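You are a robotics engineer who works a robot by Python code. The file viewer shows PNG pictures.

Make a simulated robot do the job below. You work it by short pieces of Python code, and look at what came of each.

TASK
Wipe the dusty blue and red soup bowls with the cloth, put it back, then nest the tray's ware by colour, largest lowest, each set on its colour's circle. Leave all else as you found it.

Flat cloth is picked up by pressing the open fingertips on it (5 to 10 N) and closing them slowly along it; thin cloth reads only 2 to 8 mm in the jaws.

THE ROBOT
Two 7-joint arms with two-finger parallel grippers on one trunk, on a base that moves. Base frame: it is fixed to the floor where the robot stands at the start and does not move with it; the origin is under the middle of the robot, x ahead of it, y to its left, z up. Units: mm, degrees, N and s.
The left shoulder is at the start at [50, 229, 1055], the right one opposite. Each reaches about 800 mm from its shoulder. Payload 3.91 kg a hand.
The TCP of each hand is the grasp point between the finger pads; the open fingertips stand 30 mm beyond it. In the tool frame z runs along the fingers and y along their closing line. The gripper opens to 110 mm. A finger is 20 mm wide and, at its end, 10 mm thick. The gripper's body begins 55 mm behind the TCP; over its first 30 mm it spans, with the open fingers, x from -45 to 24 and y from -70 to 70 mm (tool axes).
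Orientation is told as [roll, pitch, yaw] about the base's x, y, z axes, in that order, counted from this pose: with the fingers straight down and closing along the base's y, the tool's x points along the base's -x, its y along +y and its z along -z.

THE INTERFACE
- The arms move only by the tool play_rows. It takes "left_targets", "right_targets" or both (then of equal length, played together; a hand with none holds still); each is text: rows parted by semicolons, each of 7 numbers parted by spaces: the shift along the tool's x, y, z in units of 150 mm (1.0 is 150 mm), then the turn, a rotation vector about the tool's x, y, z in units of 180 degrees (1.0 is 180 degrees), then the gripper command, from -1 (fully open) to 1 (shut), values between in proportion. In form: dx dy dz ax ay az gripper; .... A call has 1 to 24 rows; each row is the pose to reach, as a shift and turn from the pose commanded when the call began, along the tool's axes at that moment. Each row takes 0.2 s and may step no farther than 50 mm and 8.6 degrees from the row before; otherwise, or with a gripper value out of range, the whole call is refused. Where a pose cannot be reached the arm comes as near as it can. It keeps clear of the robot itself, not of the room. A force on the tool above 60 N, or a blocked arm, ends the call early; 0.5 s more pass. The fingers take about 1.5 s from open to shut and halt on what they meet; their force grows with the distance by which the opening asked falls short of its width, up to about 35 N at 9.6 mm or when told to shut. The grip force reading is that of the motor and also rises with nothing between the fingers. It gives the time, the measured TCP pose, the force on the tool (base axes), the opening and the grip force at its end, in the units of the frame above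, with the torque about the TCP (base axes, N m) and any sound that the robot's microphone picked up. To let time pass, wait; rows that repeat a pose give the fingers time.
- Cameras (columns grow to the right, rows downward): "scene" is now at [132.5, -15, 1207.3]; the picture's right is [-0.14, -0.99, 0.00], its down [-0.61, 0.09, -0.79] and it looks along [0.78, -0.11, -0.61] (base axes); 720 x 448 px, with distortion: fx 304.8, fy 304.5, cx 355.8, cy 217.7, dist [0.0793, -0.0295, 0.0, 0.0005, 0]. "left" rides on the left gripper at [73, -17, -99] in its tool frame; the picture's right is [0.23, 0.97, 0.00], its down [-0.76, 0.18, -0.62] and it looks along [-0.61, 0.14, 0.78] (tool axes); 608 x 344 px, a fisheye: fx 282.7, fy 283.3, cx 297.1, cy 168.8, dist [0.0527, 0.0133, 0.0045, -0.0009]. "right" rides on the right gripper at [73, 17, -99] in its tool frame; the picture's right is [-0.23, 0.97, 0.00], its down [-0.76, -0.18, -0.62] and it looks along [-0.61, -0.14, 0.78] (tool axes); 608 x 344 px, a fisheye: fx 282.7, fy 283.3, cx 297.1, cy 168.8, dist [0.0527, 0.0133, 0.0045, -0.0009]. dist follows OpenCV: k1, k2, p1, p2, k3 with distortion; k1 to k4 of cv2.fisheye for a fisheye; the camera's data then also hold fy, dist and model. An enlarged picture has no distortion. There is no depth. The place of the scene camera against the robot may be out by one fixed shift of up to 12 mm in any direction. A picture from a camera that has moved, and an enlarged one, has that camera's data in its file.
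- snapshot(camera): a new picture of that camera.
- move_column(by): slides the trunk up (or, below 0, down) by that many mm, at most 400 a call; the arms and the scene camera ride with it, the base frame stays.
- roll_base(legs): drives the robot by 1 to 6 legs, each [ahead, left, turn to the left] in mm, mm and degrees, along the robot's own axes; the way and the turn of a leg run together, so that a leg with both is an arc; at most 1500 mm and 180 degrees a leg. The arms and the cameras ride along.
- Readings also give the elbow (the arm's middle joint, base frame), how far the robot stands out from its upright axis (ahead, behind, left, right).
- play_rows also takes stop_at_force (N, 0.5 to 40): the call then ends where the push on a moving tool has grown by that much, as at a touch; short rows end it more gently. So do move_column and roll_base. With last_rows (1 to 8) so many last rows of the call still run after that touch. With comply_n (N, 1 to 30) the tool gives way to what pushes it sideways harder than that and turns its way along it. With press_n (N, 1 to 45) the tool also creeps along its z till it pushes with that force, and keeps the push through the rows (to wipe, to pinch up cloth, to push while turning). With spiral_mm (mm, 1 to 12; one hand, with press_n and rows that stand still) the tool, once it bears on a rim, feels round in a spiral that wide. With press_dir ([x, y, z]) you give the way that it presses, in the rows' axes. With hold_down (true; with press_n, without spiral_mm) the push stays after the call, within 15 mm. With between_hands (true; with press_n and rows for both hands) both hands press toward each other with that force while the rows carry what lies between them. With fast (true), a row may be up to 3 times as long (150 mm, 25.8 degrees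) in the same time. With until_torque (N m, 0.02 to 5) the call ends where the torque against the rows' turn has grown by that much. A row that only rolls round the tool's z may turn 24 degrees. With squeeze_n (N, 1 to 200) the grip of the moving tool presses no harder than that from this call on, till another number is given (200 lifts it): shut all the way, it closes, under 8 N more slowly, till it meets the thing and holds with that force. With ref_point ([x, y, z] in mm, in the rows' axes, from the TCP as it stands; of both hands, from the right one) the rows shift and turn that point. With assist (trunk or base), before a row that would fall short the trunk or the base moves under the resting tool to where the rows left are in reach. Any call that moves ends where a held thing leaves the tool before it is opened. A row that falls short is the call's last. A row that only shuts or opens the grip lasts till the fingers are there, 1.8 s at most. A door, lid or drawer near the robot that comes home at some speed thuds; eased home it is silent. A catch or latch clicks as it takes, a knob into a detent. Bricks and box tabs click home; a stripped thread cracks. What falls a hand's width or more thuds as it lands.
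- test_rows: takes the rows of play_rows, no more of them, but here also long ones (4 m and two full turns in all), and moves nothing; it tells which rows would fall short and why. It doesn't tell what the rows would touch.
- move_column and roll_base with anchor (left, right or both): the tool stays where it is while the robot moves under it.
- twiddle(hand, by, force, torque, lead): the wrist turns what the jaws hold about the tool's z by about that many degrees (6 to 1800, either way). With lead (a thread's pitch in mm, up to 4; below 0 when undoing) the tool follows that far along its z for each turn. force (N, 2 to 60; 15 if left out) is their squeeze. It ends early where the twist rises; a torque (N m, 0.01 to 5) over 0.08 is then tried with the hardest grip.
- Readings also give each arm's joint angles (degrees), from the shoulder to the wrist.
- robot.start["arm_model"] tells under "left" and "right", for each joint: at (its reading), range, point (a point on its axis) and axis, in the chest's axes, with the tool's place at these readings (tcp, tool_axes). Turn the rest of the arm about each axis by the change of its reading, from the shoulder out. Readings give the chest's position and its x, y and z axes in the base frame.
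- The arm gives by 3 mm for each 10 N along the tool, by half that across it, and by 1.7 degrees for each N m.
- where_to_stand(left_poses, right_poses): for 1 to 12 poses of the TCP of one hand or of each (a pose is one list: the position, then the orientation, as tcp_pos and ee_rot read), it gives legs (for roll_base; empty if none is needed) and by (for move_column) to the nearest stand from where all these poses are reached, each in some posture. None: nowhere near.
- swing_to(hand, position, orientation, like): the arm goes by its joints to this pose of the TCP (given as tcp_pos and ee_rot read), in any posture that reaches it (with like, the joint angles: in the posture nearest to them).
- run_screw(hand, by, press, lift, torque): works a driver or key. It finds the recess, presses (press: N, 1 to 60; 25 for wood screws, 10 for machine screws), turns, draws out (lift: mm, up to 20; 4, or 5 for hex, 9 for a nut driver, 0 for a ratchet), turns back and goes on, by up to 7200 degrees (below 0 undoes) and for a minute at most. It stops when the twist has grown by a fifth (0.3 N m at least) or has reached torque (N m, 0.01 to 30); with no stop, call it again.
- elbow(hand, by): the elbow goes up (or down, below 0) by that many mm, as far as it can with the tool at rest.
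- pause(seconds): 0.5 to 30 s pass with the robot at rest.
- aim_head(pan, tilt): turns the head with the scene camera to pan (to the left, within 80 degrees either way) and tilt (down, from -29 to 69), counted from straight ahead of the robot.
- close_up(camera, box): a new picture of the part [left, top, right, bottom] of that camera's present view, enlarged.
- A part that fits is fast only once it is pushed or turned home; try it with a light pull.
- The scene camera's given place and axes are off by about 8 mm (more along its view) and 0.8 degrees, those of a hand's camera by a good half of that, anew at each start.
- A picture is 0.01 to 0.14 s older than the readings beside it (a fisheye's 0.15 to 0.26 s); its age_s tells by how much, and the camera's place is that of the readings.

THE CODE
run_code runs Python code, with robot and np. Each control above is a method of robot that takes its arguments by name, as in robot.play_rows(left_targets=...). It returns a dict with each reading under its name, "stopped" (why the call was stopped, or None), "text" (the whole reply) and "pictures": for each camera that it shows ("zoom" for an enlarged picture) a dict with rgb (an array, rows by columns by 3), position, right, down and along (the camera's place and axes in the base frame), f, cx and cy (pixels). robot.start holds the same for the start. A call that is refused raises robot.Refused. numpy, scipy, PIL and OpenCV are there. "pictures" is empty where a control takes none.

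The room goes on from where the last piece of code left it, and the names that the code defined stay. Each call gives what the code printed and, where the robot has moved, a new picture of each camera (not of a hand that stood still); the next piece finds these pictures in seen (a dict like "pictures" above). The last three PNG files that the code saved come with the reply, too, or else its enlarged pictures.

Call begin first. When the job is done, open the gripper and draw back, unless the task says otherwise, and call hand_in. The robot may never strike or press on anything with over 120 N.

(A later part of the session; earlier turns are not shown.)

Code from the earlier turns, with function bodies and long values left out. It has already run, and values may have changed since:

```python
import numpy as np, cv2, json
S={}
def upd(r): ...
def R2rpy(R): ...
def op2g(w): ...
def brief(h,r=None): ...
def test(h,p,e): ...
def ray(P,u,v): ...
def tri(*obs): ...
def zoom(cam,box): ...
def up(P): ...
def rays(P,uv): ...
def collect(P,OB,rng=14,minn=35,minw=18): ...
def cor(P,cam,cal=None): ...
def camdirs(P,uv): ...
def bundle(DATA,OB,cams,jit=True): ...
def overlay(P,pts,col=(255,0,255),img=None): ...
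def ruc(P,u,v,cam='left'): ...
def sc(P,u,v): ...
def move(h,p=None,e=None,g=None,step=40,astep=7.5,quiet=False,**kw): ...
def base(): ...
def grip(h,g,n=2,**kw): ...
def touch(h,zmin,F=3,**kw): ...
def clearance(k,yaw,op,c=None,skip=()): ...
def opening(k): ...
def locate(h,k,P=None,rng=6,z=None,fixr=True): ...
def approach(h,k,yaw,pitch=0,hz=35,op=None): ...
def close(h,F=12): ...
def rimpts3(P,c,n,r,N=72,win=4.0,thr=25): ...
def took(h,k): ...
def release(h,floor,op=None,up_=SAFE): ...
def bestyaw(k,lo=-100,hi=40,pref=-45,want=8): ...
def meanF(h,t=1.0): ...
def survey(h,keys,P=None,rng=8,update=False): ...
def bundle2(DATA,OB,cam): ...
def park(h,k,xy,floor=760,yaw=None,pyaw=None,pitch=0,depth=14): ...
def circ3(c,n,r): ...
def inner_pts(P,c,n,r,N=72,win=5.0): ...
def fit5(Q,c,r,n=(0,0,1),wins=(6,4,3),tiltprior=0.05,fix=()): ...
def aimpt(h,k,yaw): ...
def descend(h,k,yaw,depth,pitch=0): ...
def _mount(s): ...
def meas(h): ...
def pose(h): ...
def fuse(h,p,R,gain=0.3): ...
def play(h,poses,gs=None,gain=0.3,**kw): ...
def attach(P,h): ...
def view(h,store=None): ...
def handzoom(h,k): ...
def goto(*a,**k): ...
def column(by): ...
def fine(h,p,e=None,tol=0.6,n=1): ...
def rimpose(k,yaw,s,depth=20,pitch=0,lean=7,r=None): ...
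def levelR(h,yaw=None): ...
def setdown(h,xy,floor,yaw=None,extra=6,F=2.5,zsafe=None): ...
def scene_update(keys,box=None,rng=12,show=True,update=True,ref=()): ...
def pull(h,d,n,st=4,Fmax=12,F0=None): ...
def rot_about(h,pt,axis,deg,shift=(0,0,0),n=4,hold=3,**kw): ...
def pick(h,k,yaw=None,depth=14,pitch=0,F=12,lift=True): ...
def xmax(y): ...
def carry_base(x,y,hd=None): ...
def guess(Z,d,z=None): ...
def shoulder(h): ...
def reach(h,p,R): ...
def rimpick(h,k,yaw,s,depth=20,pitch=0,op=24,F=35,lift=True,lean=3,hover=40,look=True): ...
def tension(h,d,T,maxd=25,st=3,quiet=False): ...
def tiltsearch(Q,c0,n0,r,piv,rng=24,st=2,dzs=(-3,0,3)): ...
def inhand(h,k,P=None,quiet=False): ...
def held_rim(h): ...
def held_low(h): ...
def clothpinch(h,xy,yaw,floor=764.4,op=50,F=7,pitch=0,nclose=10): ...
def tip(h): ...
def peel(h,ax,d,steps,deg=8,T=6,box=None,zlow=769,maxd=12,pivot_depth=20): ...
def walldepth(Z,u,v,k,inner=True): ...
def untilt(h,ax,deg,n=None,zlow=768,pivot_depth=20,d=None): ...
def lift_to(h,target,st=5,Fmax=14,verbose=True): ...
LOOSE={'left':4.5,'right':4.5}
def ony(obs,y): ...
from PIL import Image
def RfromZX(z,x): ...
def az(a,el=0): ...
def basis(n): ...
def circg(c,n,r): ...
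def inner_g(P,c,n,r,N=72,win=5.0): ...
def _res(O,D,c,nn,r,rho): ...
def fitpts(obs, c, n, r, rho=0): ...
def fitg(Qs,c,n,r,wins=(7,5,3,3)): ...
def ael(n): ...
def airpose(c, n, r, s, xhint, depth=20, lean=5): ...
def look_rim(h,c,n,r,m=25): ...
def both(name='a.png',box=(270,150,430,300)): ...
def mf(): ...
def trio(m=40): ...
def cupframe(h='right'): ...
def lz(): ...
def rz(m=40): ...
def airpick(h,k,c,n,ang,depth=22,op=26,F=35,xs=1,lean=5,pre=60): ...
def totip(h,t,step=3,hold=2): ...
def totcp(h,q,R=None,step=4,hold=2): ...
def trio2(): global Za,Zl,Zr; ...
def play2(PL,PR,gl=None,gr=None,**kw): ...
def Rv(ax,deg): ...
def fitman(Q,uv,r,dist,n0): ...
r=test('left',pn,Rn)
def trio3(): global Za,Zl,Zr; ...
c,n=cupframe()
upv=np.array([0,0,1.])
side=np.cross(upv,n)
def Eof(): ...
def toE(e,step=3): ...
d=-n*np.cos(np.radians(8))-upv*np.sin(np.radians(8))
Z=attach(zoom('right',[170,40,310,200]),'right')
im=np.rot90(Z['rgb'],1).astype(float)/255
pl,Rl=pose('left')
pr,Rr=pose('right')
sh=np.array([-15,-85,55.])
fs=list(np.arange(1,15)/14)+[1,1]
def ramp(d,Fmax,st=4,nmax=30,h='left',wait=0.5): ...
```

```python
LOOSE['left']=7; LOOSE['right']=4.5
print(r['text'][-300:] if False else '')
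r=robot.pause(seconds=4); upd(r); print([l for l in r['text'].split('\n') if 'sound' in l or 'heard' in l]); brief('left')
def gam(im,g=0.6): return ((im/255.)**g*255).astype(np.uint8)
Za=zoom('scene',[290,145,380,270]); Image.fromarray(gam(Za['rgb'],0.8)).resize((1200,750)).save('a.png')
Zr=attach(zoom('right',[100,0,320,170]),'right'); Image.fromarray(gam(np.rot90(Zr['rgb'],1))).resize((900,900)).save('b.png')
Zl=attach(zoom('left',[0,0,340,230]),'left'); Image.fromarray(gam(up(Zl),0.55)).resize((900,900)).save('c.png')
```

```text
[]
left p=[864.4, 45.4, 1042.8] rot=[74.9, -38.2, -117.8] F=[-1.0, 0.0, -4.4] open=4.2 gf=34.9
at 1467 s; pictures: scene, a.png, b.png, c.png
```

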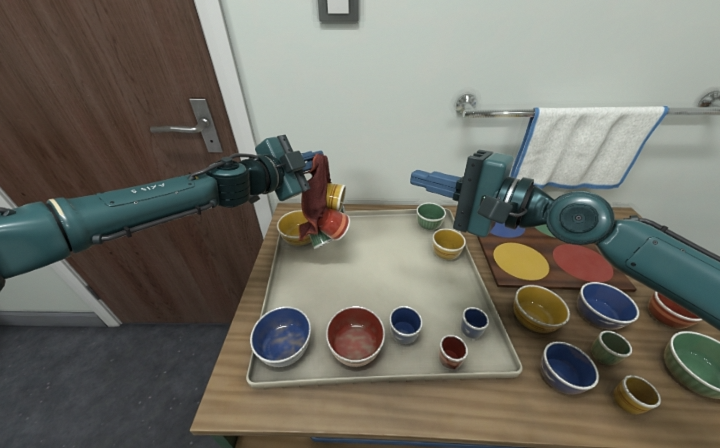

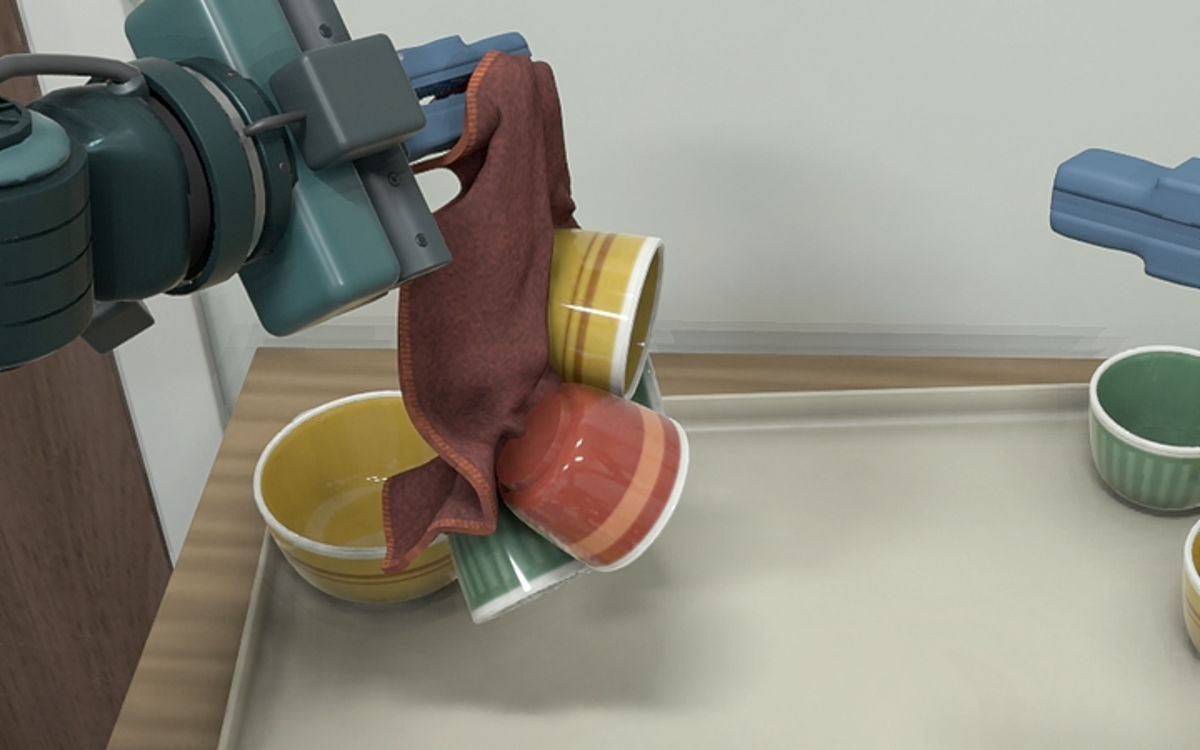

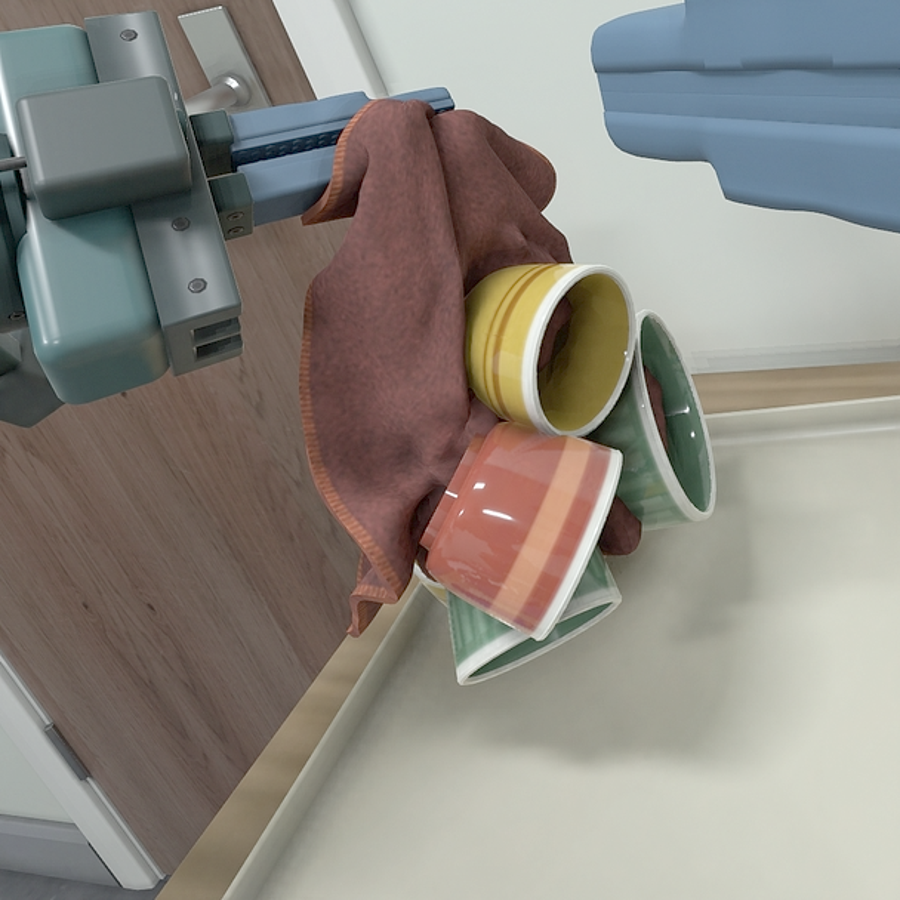

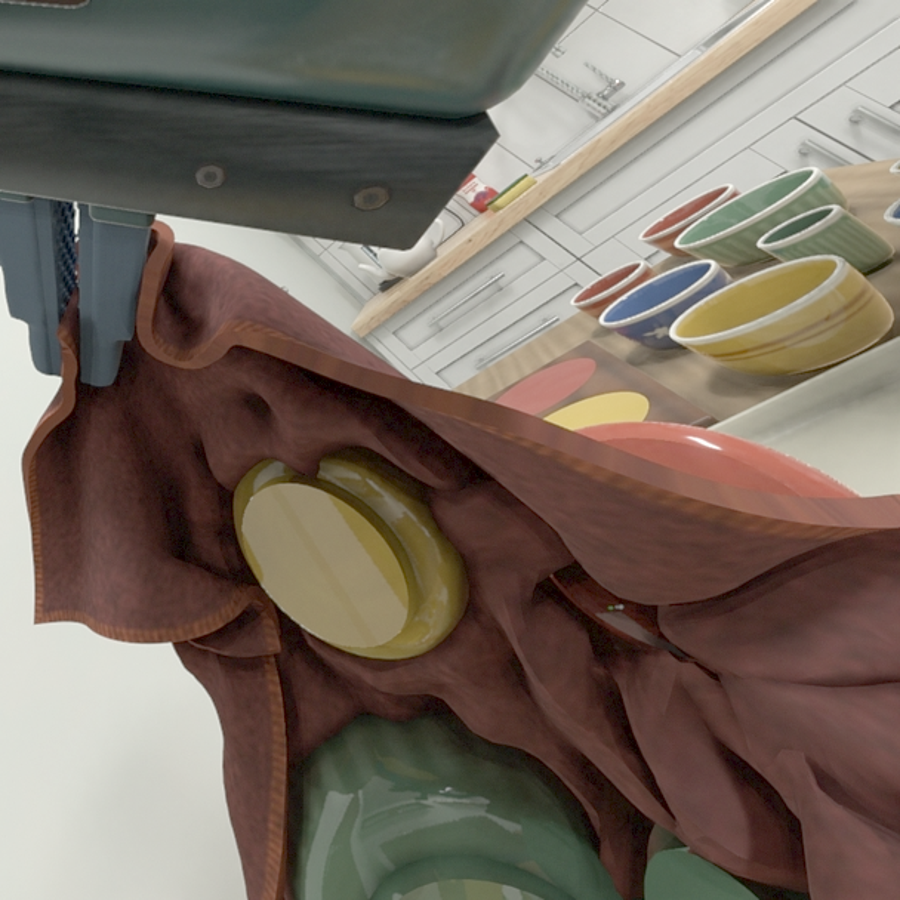

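```python
p,R=pose('right'); move('right',[690,-230,1040],R,g=op2g(26),step=20)
p,R=pose('left'); totcp('left',[820,-20,1110],step=5)
upd(robot.pause(seconds=6))
Za=zoom('scene',[300,120,420,260]); Image.fromarray(gam(Za['rgb'],0.8)).save('a.png')
Zr=attach(zoom('right',[100,0,400,200]),'right'); Image.fromarray(gam(np.rot90(Zr['rgb'],1))).save('b.png')
print(S['left_joint angles'],S['right_joint angles'])
```

```text
right p=[689.4, -231.7, 1041.4] rot=[84.5, 10.2, -37.3] F=[0.8, -0.4, 0.3] open=26.0 gf=0.1
[89.7, 32.3, -101.8, 88.0, 1.5, -18.1, 41.7] [22.4, 51.0, -30.0, 103.7, 119.5, -26.8, 35.6]
at 1480 s; pictures: scene, right, left, a.png, b.png
```

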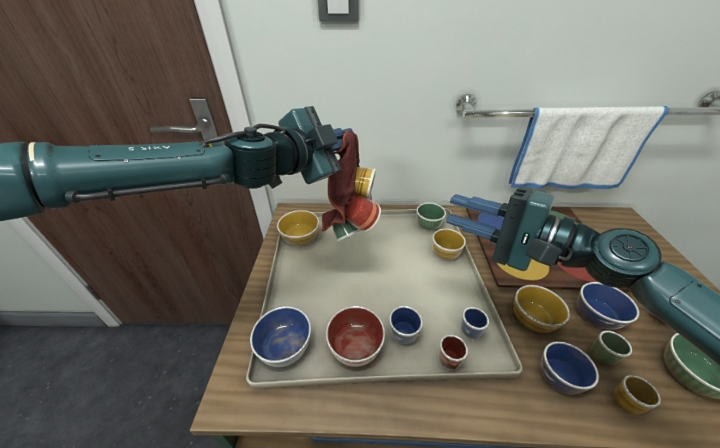

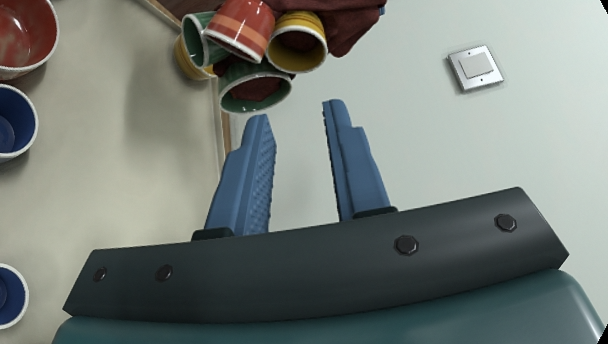

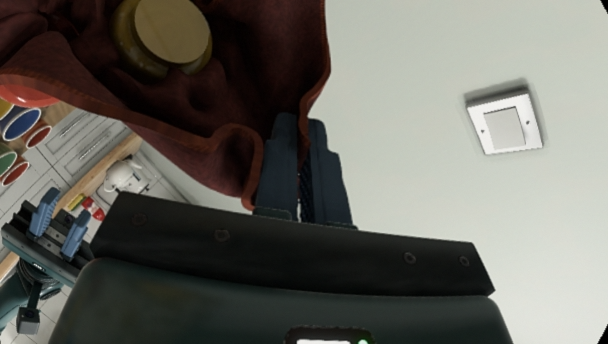

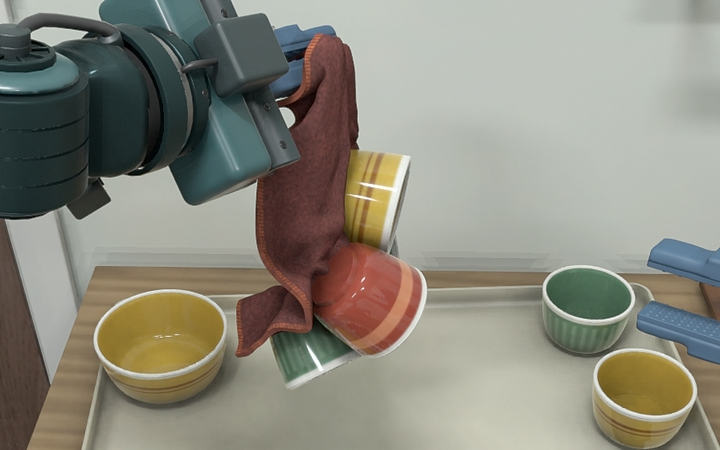

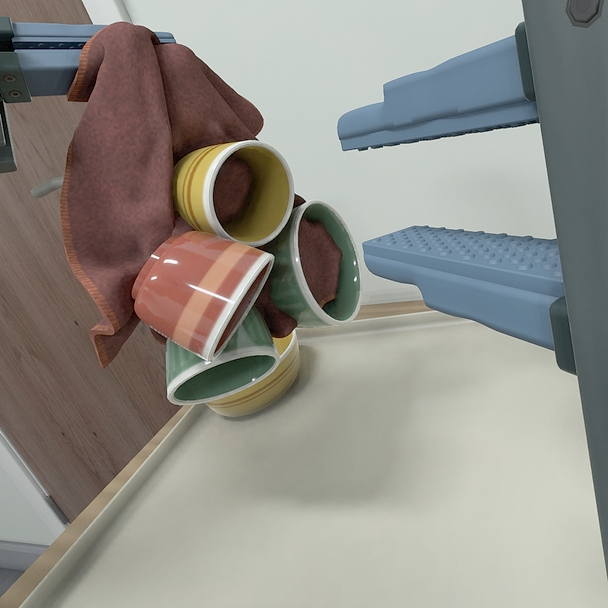

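```python
Qs=cor(Za,'scene'); Qr=cor(Zr,'right')
def r90(u,v,W=608): return (W-1-v,u)   # pixel in np.rot90(im,1) -> original
uvr=np.array([r90(*x) for x in [(271,257),(258,272),(236,302),(217,333),(209,357),(222,350),(246,316),(265,281)]],float)
uvs=np.array([(404,261),(420,274),(425,296),(414,322),(394,344),(366,354)],float)
c0=tri((Qs,390,308),(Qr,*r90(240,308)))[0]; print(c0)
c1,n1,N,e=fitpts([(Qs,uvs),(Qr,uvr)],c0,az(-80,-35),30.5); print(c1,ael(n1),e)
Image.fromarray(overlay(Qs,circg(c1,n1,30.5))).save('a.png'); Image.fromarray(np.rot90(overlay(Qr,circg(c1,n1,30.5)),1)).save('b.png')
t,R=airpose(c1,n1,30.5,[0,0,1],[-1,0,0],depth=24); print(t,R2rpy(R),t-190*R[:,2])
test('right',t-70*R[:,2],R)
```

```text
[772.8 -73.7 965.8]
[776.88 -73.38 963.66] [-81.2 -43.5] 0.3576066129564667
[780.79 -98.56 981.82] [128.52   0.     8.82] [ 803.59 -245.46  863.49]
right hand would fall short: row 1 (row 1: the arm is stretched; short by 56.0 mm and 21.0 degrees; the last pose is in reach with the trunk moved by -300.0 mm; with assist the robot looks for a place from which the rows are in reach)
at 1480 s; pictures: scene, a.png, b.png
```

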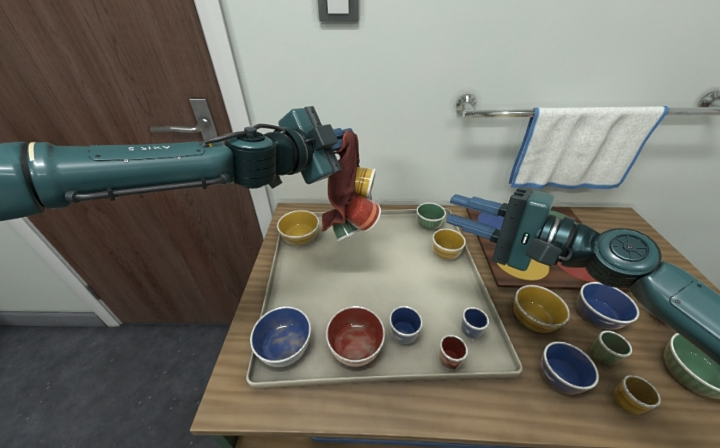

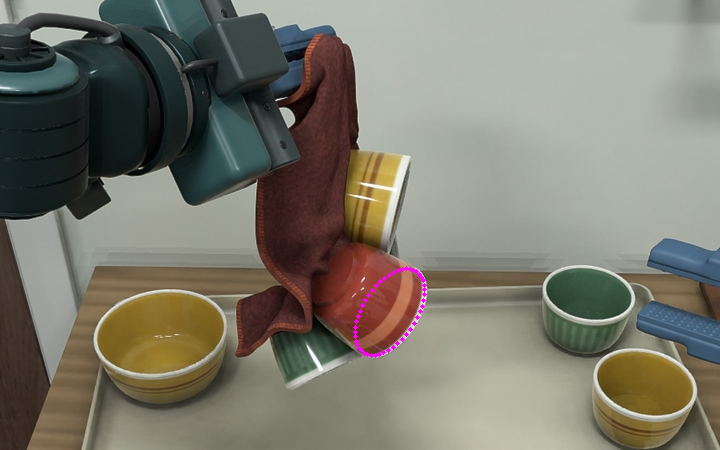

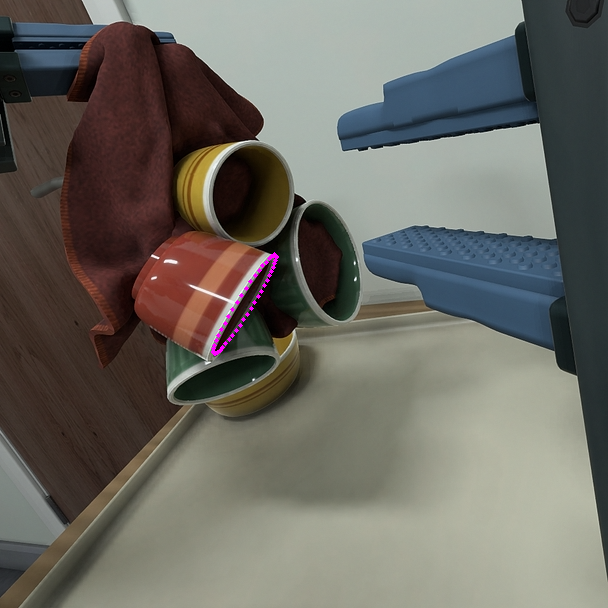

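```python
p,R=pose('left'); E=p+15*R[:,2]; print(E)
test('left',E+[-45,-25,65]+Rv([0,0,1],-45)@(p-E),Rv([0,0,1],-45)@R)
rot_about('left',E,[0,0,1],-45,shift=[-45,-25,65],n=22,hold=2)
c1=E+[-45,-25,65]+Rv([0,0,1],-45)@(c1-E); n1=Rv([0,0,1],-45)@n1; print(c1,ael(n1))
t,R=airpose(c1,n1,30.5,[0,0,1],[-1,0,0],depth=24); print(t,R2rpy(R),t-190*R[:,2])
test('right',t-80*R[:,2],R)
upd(robot.pause(seconds=6))
Za=zoom('scene',[300,100,420,240]); Image.fromarray(gam(Za['rgb'],0.8)).save('a.png')
Zr=attach(zoom('right',[150,0,450,200]),'right'); Image.fromarray(gam(np.rot90(Zr['rgb'],1))).save('b.png')
```

```text
[ 831.66  -28.91 1106.89]
every row is in reach
[783.6, -37.4, 1179.5] [74.6, -38.4, -162.8] F [-0.2, -0.5, -4.9] other [0.1, -0.1, -0.3] open 4.2 26.0 
[ 716.49  -46.62 1028.66] [-126.2  -43.5]
[ 701.44  -67.2  1046.82] [128.52   0.   -36.18] [ 613.69 -187.19  928.49]
every row is in reach
at 1491 s; pictures: scene, left, a.png, b.png
```

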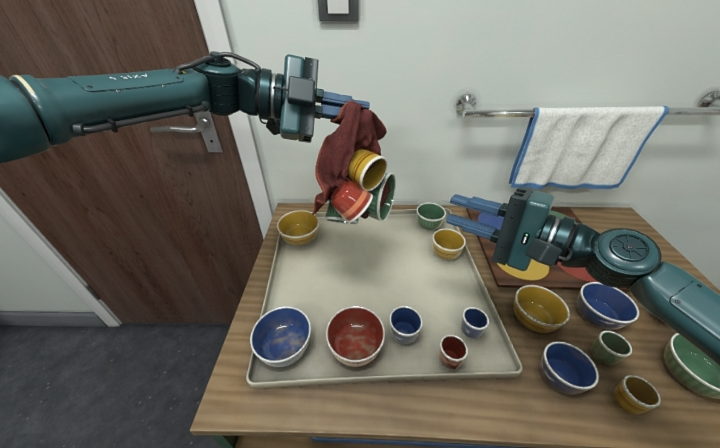

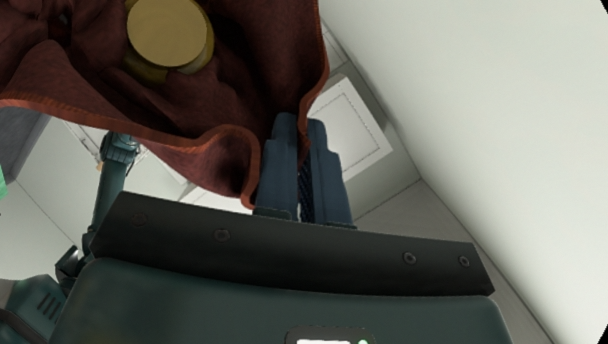

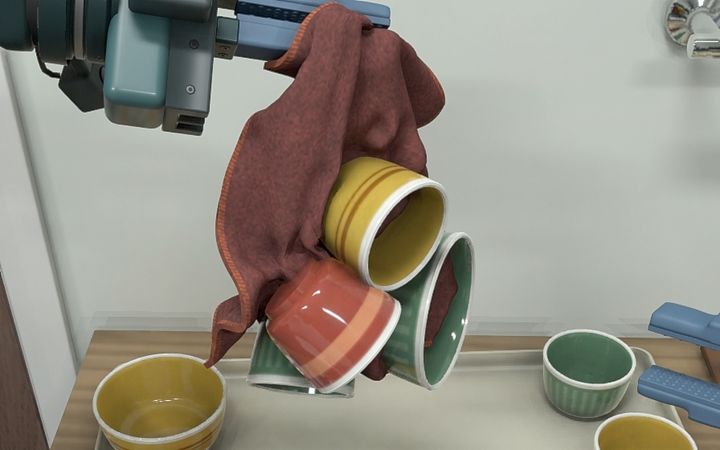

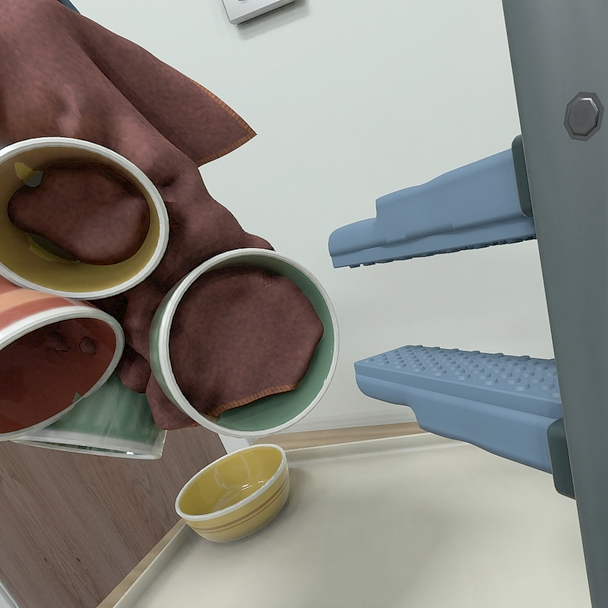

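```python
move('right',t-100*R[:,2]+[0,-15,20],R,step=15,astep=5); print(S['right_joint angles'],S['right_elbow'])
upd(robot.pause(seconds=2))
Q=look_rim('right',c1,n1,30.5,m=30); c2,n2,N,e=fitg([Q],c1,n1,30.5,wins=(10,7,5,3,3)); print(c2,ael(n2),N,e)
Image.fromarray(gam(np.rot90(overlay(Q,circg(c2,n2,30.5)),1),0.5)).save('b.png')
```

```text
right p=[656.1, -145.0, 1004.7] rot=[128.9, 0.1, -35.9] F=[-0.9, 0.8, -1.0] open=26.0 gf=0.1
[6.3, 1.5, -5.0, 82.4, 139.4, -60.5, -29.4] [269.1, -289.3, 914.2]
[ 714.86  -56.92 1029.12] [-105.2  -41.2] 72 0.04276585282036183
at 1495 s; pictures: scene, right, b.png
```

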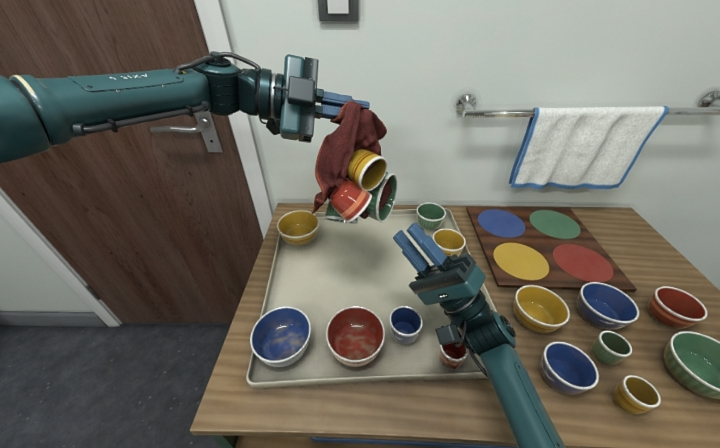

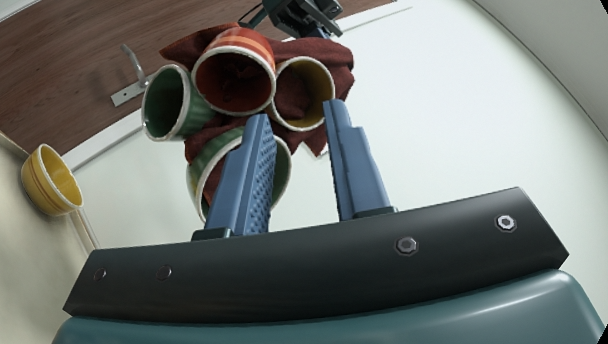

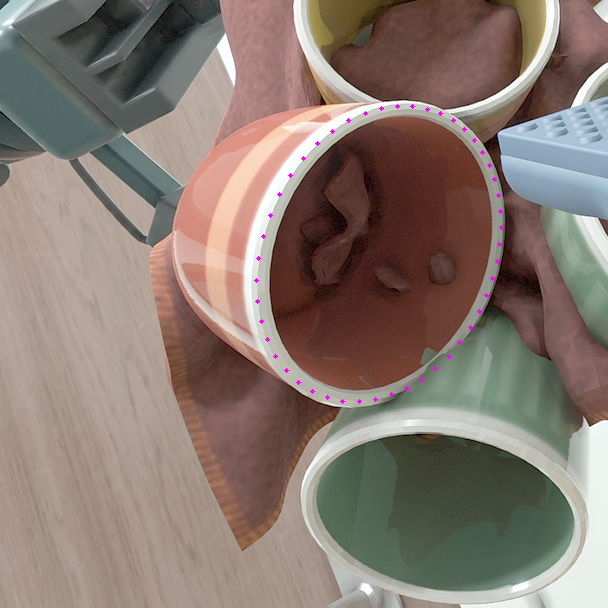

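```python
def frame(n):
    n_,a,b=basis(n); upv=-b if b[2]<0 else b; return upv,np.cross(upv,n_)
def incup(Q,u,v,c,n,r,slope=0.2,dfloor=46):
    o,d=ray(Q,u,v); upv,side=frame(n)
    for s in np.arange(20,500,0.25):
        X=o+s*d-c; dep=-X@n; rad=np.linalg.norm(X+dep*n)
        if dep>0 and (dep>dfloor or rad>r-2.3-slope*dep) and rad<r+5: return round(float(dep)),round(float(rad)),round(float(np.degrees(np.arctan2(X@side,X@upv))))
for uv in [(352,160),(350,205),(330,255),(315,230),(392,279),(441,267)]:
    print(uv,incup(Q,*r90(*uv),c2,n2,30.5))
print(S["right joints allow a turn about the tool's z of"])
```

```text
(352, 160) (37, 21, 48)
(350, 205) (43, 20, 86)
(330, 255) (46, 19, 125)
(315, 230) (46, 12, 110)
(392, 279) (25, 23, 127)
(441, 267) (13, 26, 113)
[210.0, -40.0]
at 1495 s; pictures: none, as the robot has not moved
```

```python
upv,side=frame(n2)
for ang in (-60,-50,-40):
    s=np.cos(np.radians(ang))*upv+np.sin(np.radians(ang))*side; xh=-(np.cos(np.radians(ang))*side-np.sin(np.radians(ang))*upv)
    t,R=airpose(c2,n2,30.5,s,xh,depth=22); print(ang,t,t-190*R[:,2],'cam',t+R@[73,17,-99]); test('right',t,R); test('right',t-60*R[:,2],R)
```

```text
-60 [ 684.79  -65.5  1035.48] [ 632.13 -204.33  916.94] cam [617.76 -88.49 933.52]
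every row is in reach
every row is in reach
-50 [ 687.01  -69.11 1038.8 ] [ 635.54 -209.88  922.03] cam [610.49 -97.01 945.07]
every row is in reach
every row is in reach
-40 [ 690.02  -72.54 1041.66] [ 640.17 -215.14  926.43] cam [ 605.76 -106.62  957.07]
every row is in reach
every row is in reach
at 1495 s; pictures: scene
```

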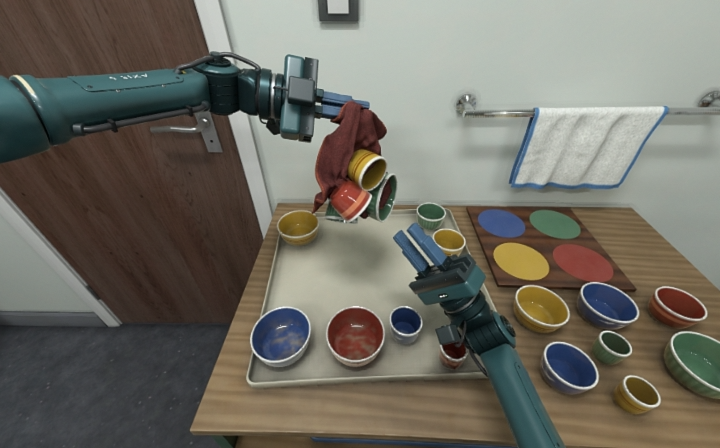

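```python
p,R=pose('left'); totcp('left',p+[10,0,40],step=3)
p,R=pose('right'); move('right',p+[10,0,40],R,step=10)
upd(robot.pause(seconds=3))
c2=c2+[10,0,40]
Q=look_rim('right',c2,n2,30.5,m=30); c2,n2,N,e=fitg([Q],c2,n2,30.5,wins=(10,7,5,3,3)); print(c2,ael(n2),N,e)
cR4,nR4=airpick('right','R4',c2,n2,-60,depth=22,xs=-1,pre=60)
print(S['right_joint angles'],S['right_elbow'])
def trio4(box=(290,90,450,270)):
    global Za,Zl,Zr
    Za=both(box=box)
    Zr=attach(zoom('right',[130,0,390,220]),'right'); Image.fromarray(gam(np.rot90(Zr['rgb'],1))).save('b.png')
    Zl=attach(zoom('left',[0,0,360,230]),'left'); Image.fromarray(gam(up(Zl))).save('c.png')
trio4()
```

```text
right p=[665.2, -145.3, 1044.8] rot=[128.6, 0.0, -36.0] F=[-0.5, -0.9, 0.5] open=26.0 gf=0.2
[ 726.09  -55.88 1066.35] [-104.8  -41.5] 72 0.046668379708511676
target [ 696.07  -64.71 1072.65] [145.5  -40.46 -63.71] reach 511
[ 726.24  -55.33 1066.17] [-105.   -41.7] 67 0.039616184528642684
[ 726.21  -54.62 1066.4 ] [-105.4  -41.9] 66 0.03542849576278462
right p=[696.3, -63.6, 1071.5] rot=[146.0, -40.0, -64.8] F=[0.1, -0.6, 0.3] open=4.7 gf=35.2
[21.1, -7.7, -5.0, 74.3, 125.5, -64.7, -70.0] [345.5, -239.7, 941.6]
at 1511 s; pictures: scene, right, left, a.png, b.png, c.png
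```

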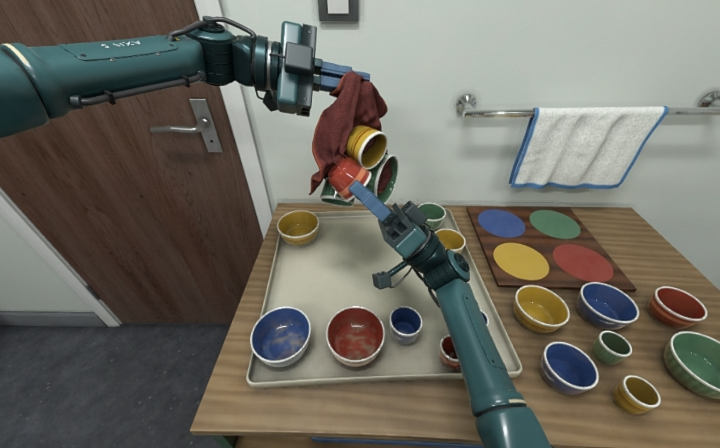

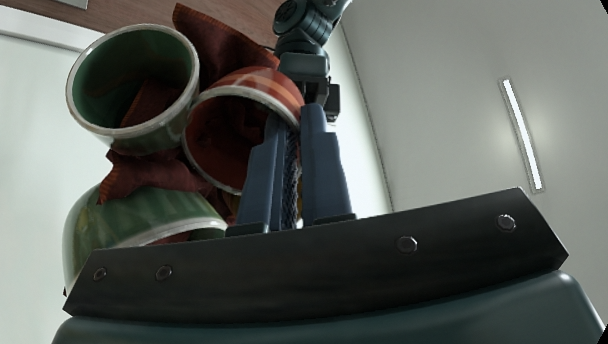

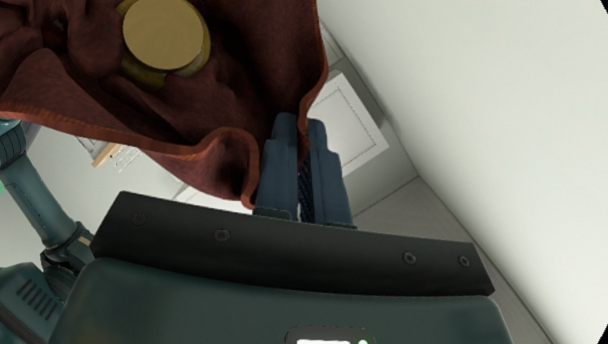

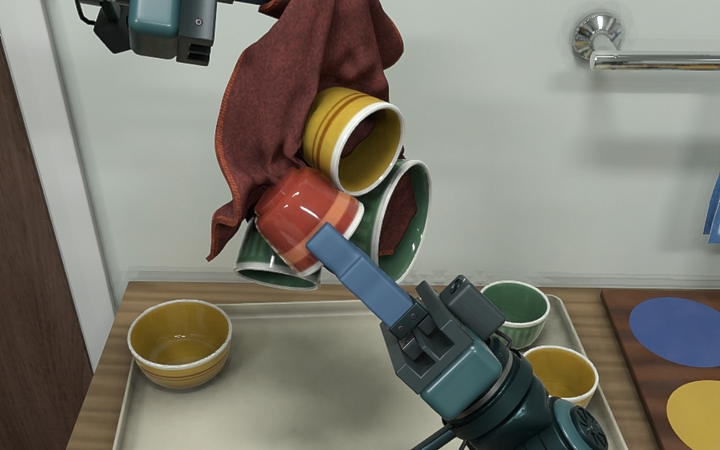

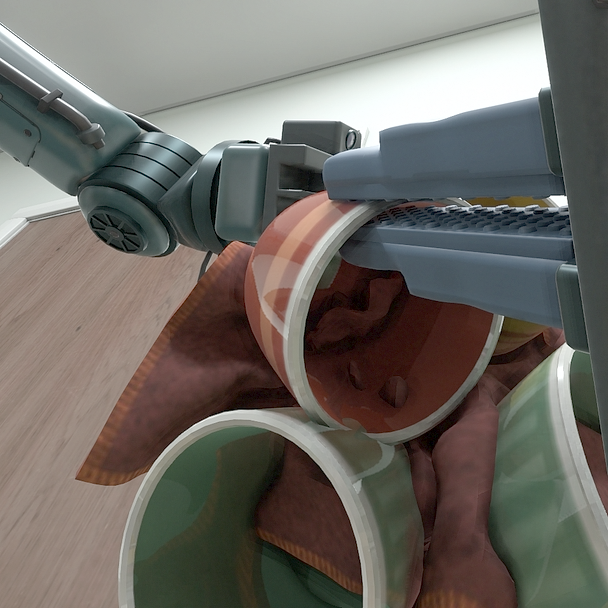

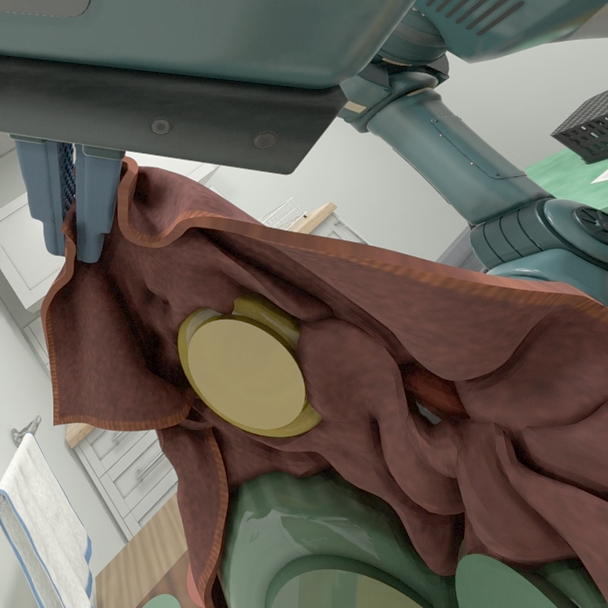

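```python
LOOSE['left']=12; LOOSE['right']=12
c,n=cupframe(); upv,side=frame(n); K=c-44*n+20*(np.cos(np.radians(105))*upv+np.sin(np.radians(105))*side); print(K)
p,R=pose('left'); pL0=p.copy()
totcp('left',p+[25,10,-20],step=3); print(mf())
rot_about('right',K,-n,35,n=10,hold=2)
totcp('left',pL0+[45,25,-55],step=3); print(mf())
rot_about('right',K,-n,30,n=10,hold=2)
totcp('left',pL0+[45,45,-90],step=3); print(mf())
trio4()
```

```text
[ 754.46  -24.87 1091.94]
(array([-0.2 ,  0.02, -2.35]), array([-0.23, -0.11,  0.12]))
[710.9, -83.8, 1089.6] [129.7, -18.1, -32.8] F [-0.2, -0.6, -1.6] other [-0.2, 0.4, -2.4] open 4.7 4.2 
(array([ 0.02,  0.2 , -1.2 ]), array([-0.02, -0.28, -2.78]))
[734.2, -96.3, 1096.3] [127.1, 3.6, -12.2] F [-1.2, -0.8, -3.2] other [0.8, 0.1, -0.8] open 4.7 4.1 
(array([-0.04,  0.  , -0.15]), array([ 0.  , -0.02, -3.7 ]))
at 1530 s; pictures: scene, right, left, a.png, b.png, c.png
```

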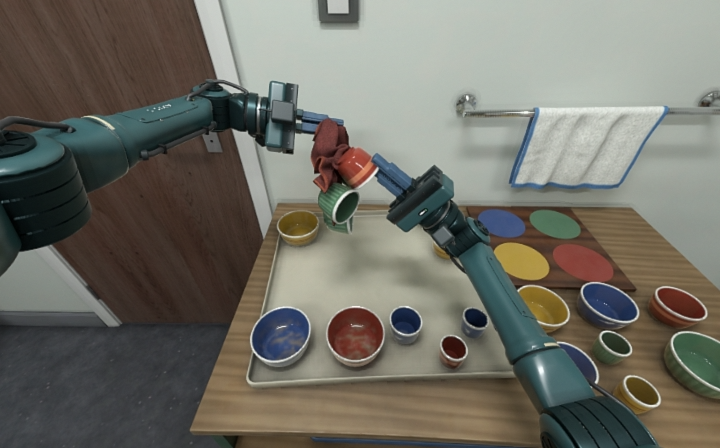

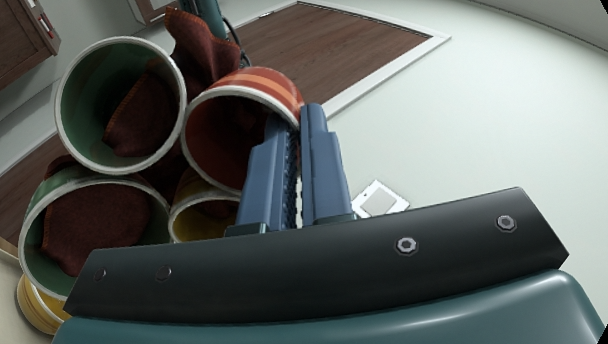

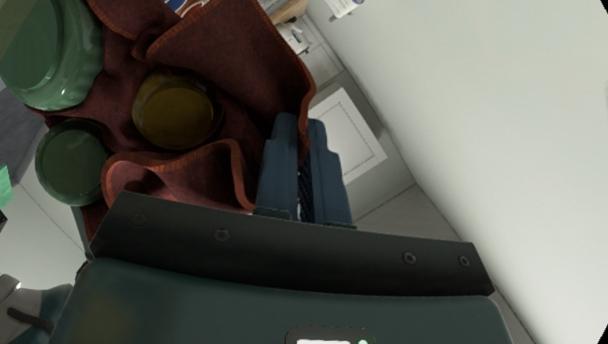

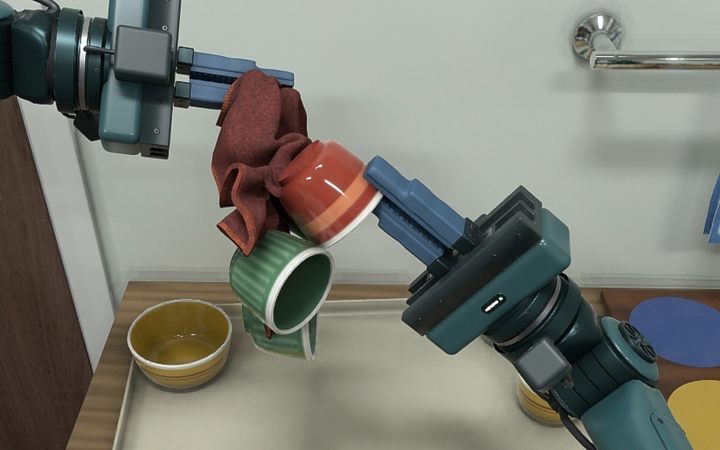

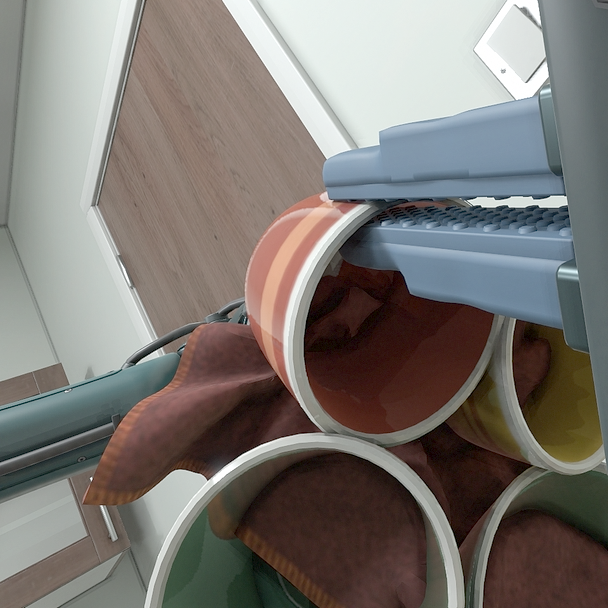

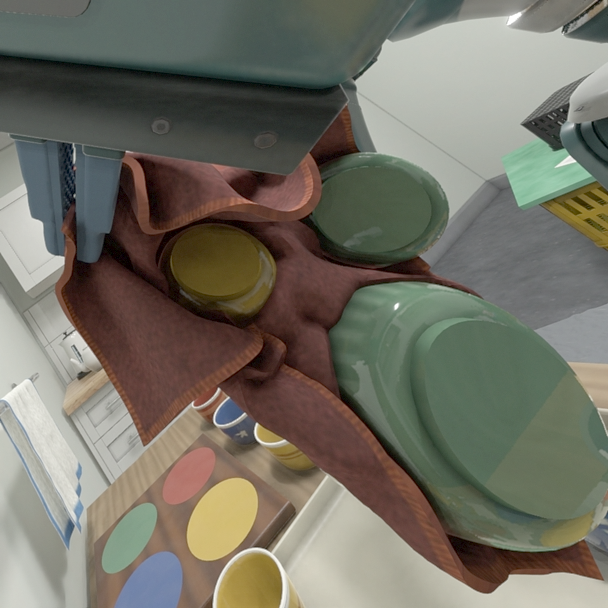

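```python
def EL(): p,R=pose('left'); return p+15*R[:,2]
def toEL(e,R=None,step=4):
    R=pose('left')[1] if R is None else R; return totcp('left',np.array(e)-15*R[:,2],R,step=step)
p,R=pose('left'); Rn=Rv([0,0,1],27)@R
toEL(K+88*az(50,5),Rn); print(mf())
toEL(K+88*az(55,-20)); print(mf())
for rho in range(94,150,6):
    toEL(K+rho*az(55,-25)); a,b=mf(); print(rho,a,b)
    if np.linalg.norm(a[:2])>3.5: break
trio4()
```

```text
(array([ 0.08, -0.22,  0.06]), array([-0.15,  0.03, -3.43]))
(array([0.  , 0.16, 0.08]), array([ 0.02, -0.26, -4.26]))
94 [ 0.19 -0.12 -0.17] [ 0.   -0.01 -3.87]
100 [ 0.18 -0.21 -0.09] [ 0.1  -0.1  -4.42]
106 [ 0.31 -0.14  0.03] [ 0.08  0.11 -4.2 ]
112 [0.13 0.   0.  ] [ 0.02 -0.28 -3.85]
118 [-0.06  0.18  0.12] [ 0.13  0.24 -4.25]
124 [ 0.02 -0.31 -0.25] [-0.06  0.23 -3.87]
130 [-0.08 -0.17 -0.16] [ 0.16  0.33 -4.03]
136 [-0.12 -0.37  0.23] [-0.03  0.47 -4.21]
142 [-0.46 -0.71  0.34] [ 0.29  0.84 -4.55]
148 [-0.97 -2.17  1.12] [ 1.15  2.4  -5.25]
at 1559 s; pictures: scene, left, a.png, b.png, c.png
```

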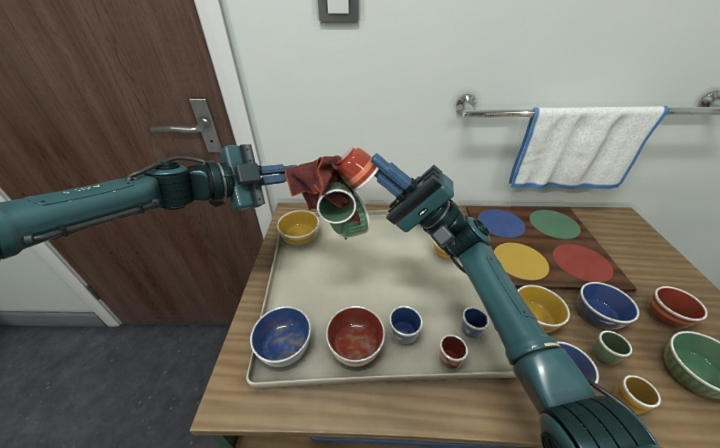

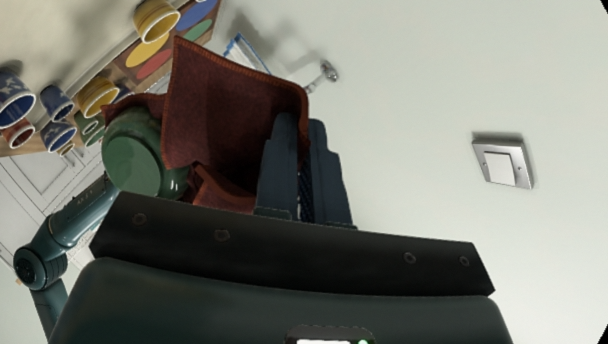

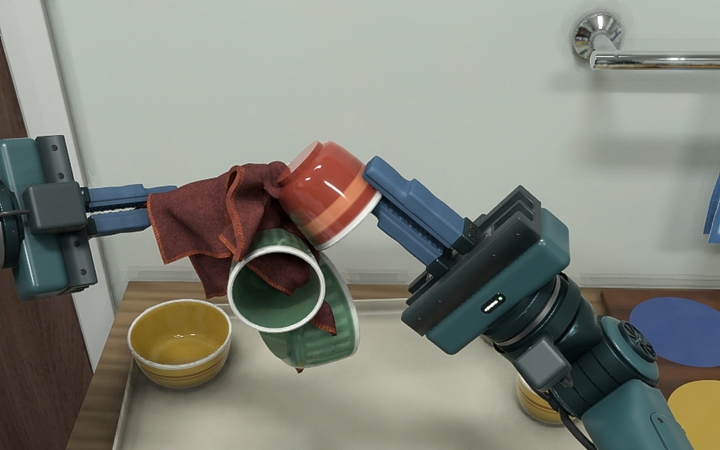

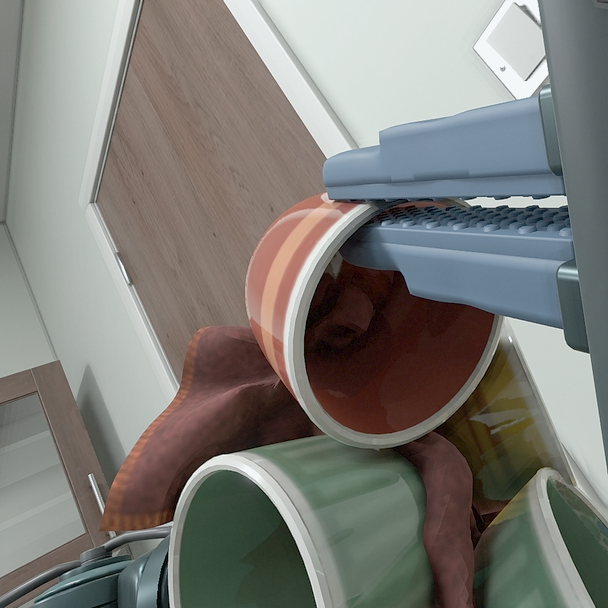

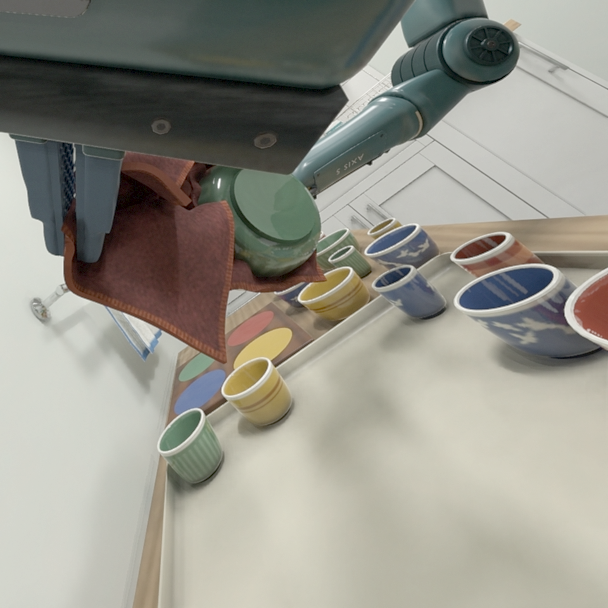

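```python
def knot(name):
    Z1=zoom('scene',[320,135,375,185]); Z2=attach(zoom('right',[185,75,285,195]),'right')
    return np.hstack([np.array(Image.fromarray(gam(Z1['rgb'],0.7)).crop((135,0,585,450)).resize((608,608))),gam(np.rot90(Z2['rgb'],1),0.42)])
i1=knot('')
toEL(K+100*az(55,-5)); print(mf())
c,n=cupframe(); ax=np.cross(n,[0,0,-1.]); p,R=pose('right')
r=test('right',K+Rv(ax,15)@(p-K),Rv(ax,15)@R); print('wrist',K+Rv(ax,15)@(p-190*R[:,2]-K))
if 'every row' in r['text']: rot_about('right',K,ax,15,n=6,hold=2)
print(mf(),S['right_elbow'],S['right_joint angles'])
upd(robot.pause(seconds=3))
i2=knot('')
Image.fromarray(np.vstack([i1,i2])).save('b.png'); both(box=(270,100,430,280))
```

```text
(array([-0.18,  0.01, -0.19]), array([ 0.08, -0.28, -4.04]))
every row is in reach
wrist [ 705.06 -206.02  925.59]
[733.4, -93.7, 1075.3] [141.7, 2.9, -11.6] F [0.6, 0.2, -2.9] other [0.1, -0.4, 0.3] open 4.7 4.1 
(array([-0.08, -0.37, -0.31]), array([-0.32, -0.1 , -3.79])) [412.8, -252.5, 975.9] [35.1, -5.2, -6.9, 48.5, 144.5, -80.5, -17.9]
at 1570 s; pictures: scene, right, left, b.png, a.png
```

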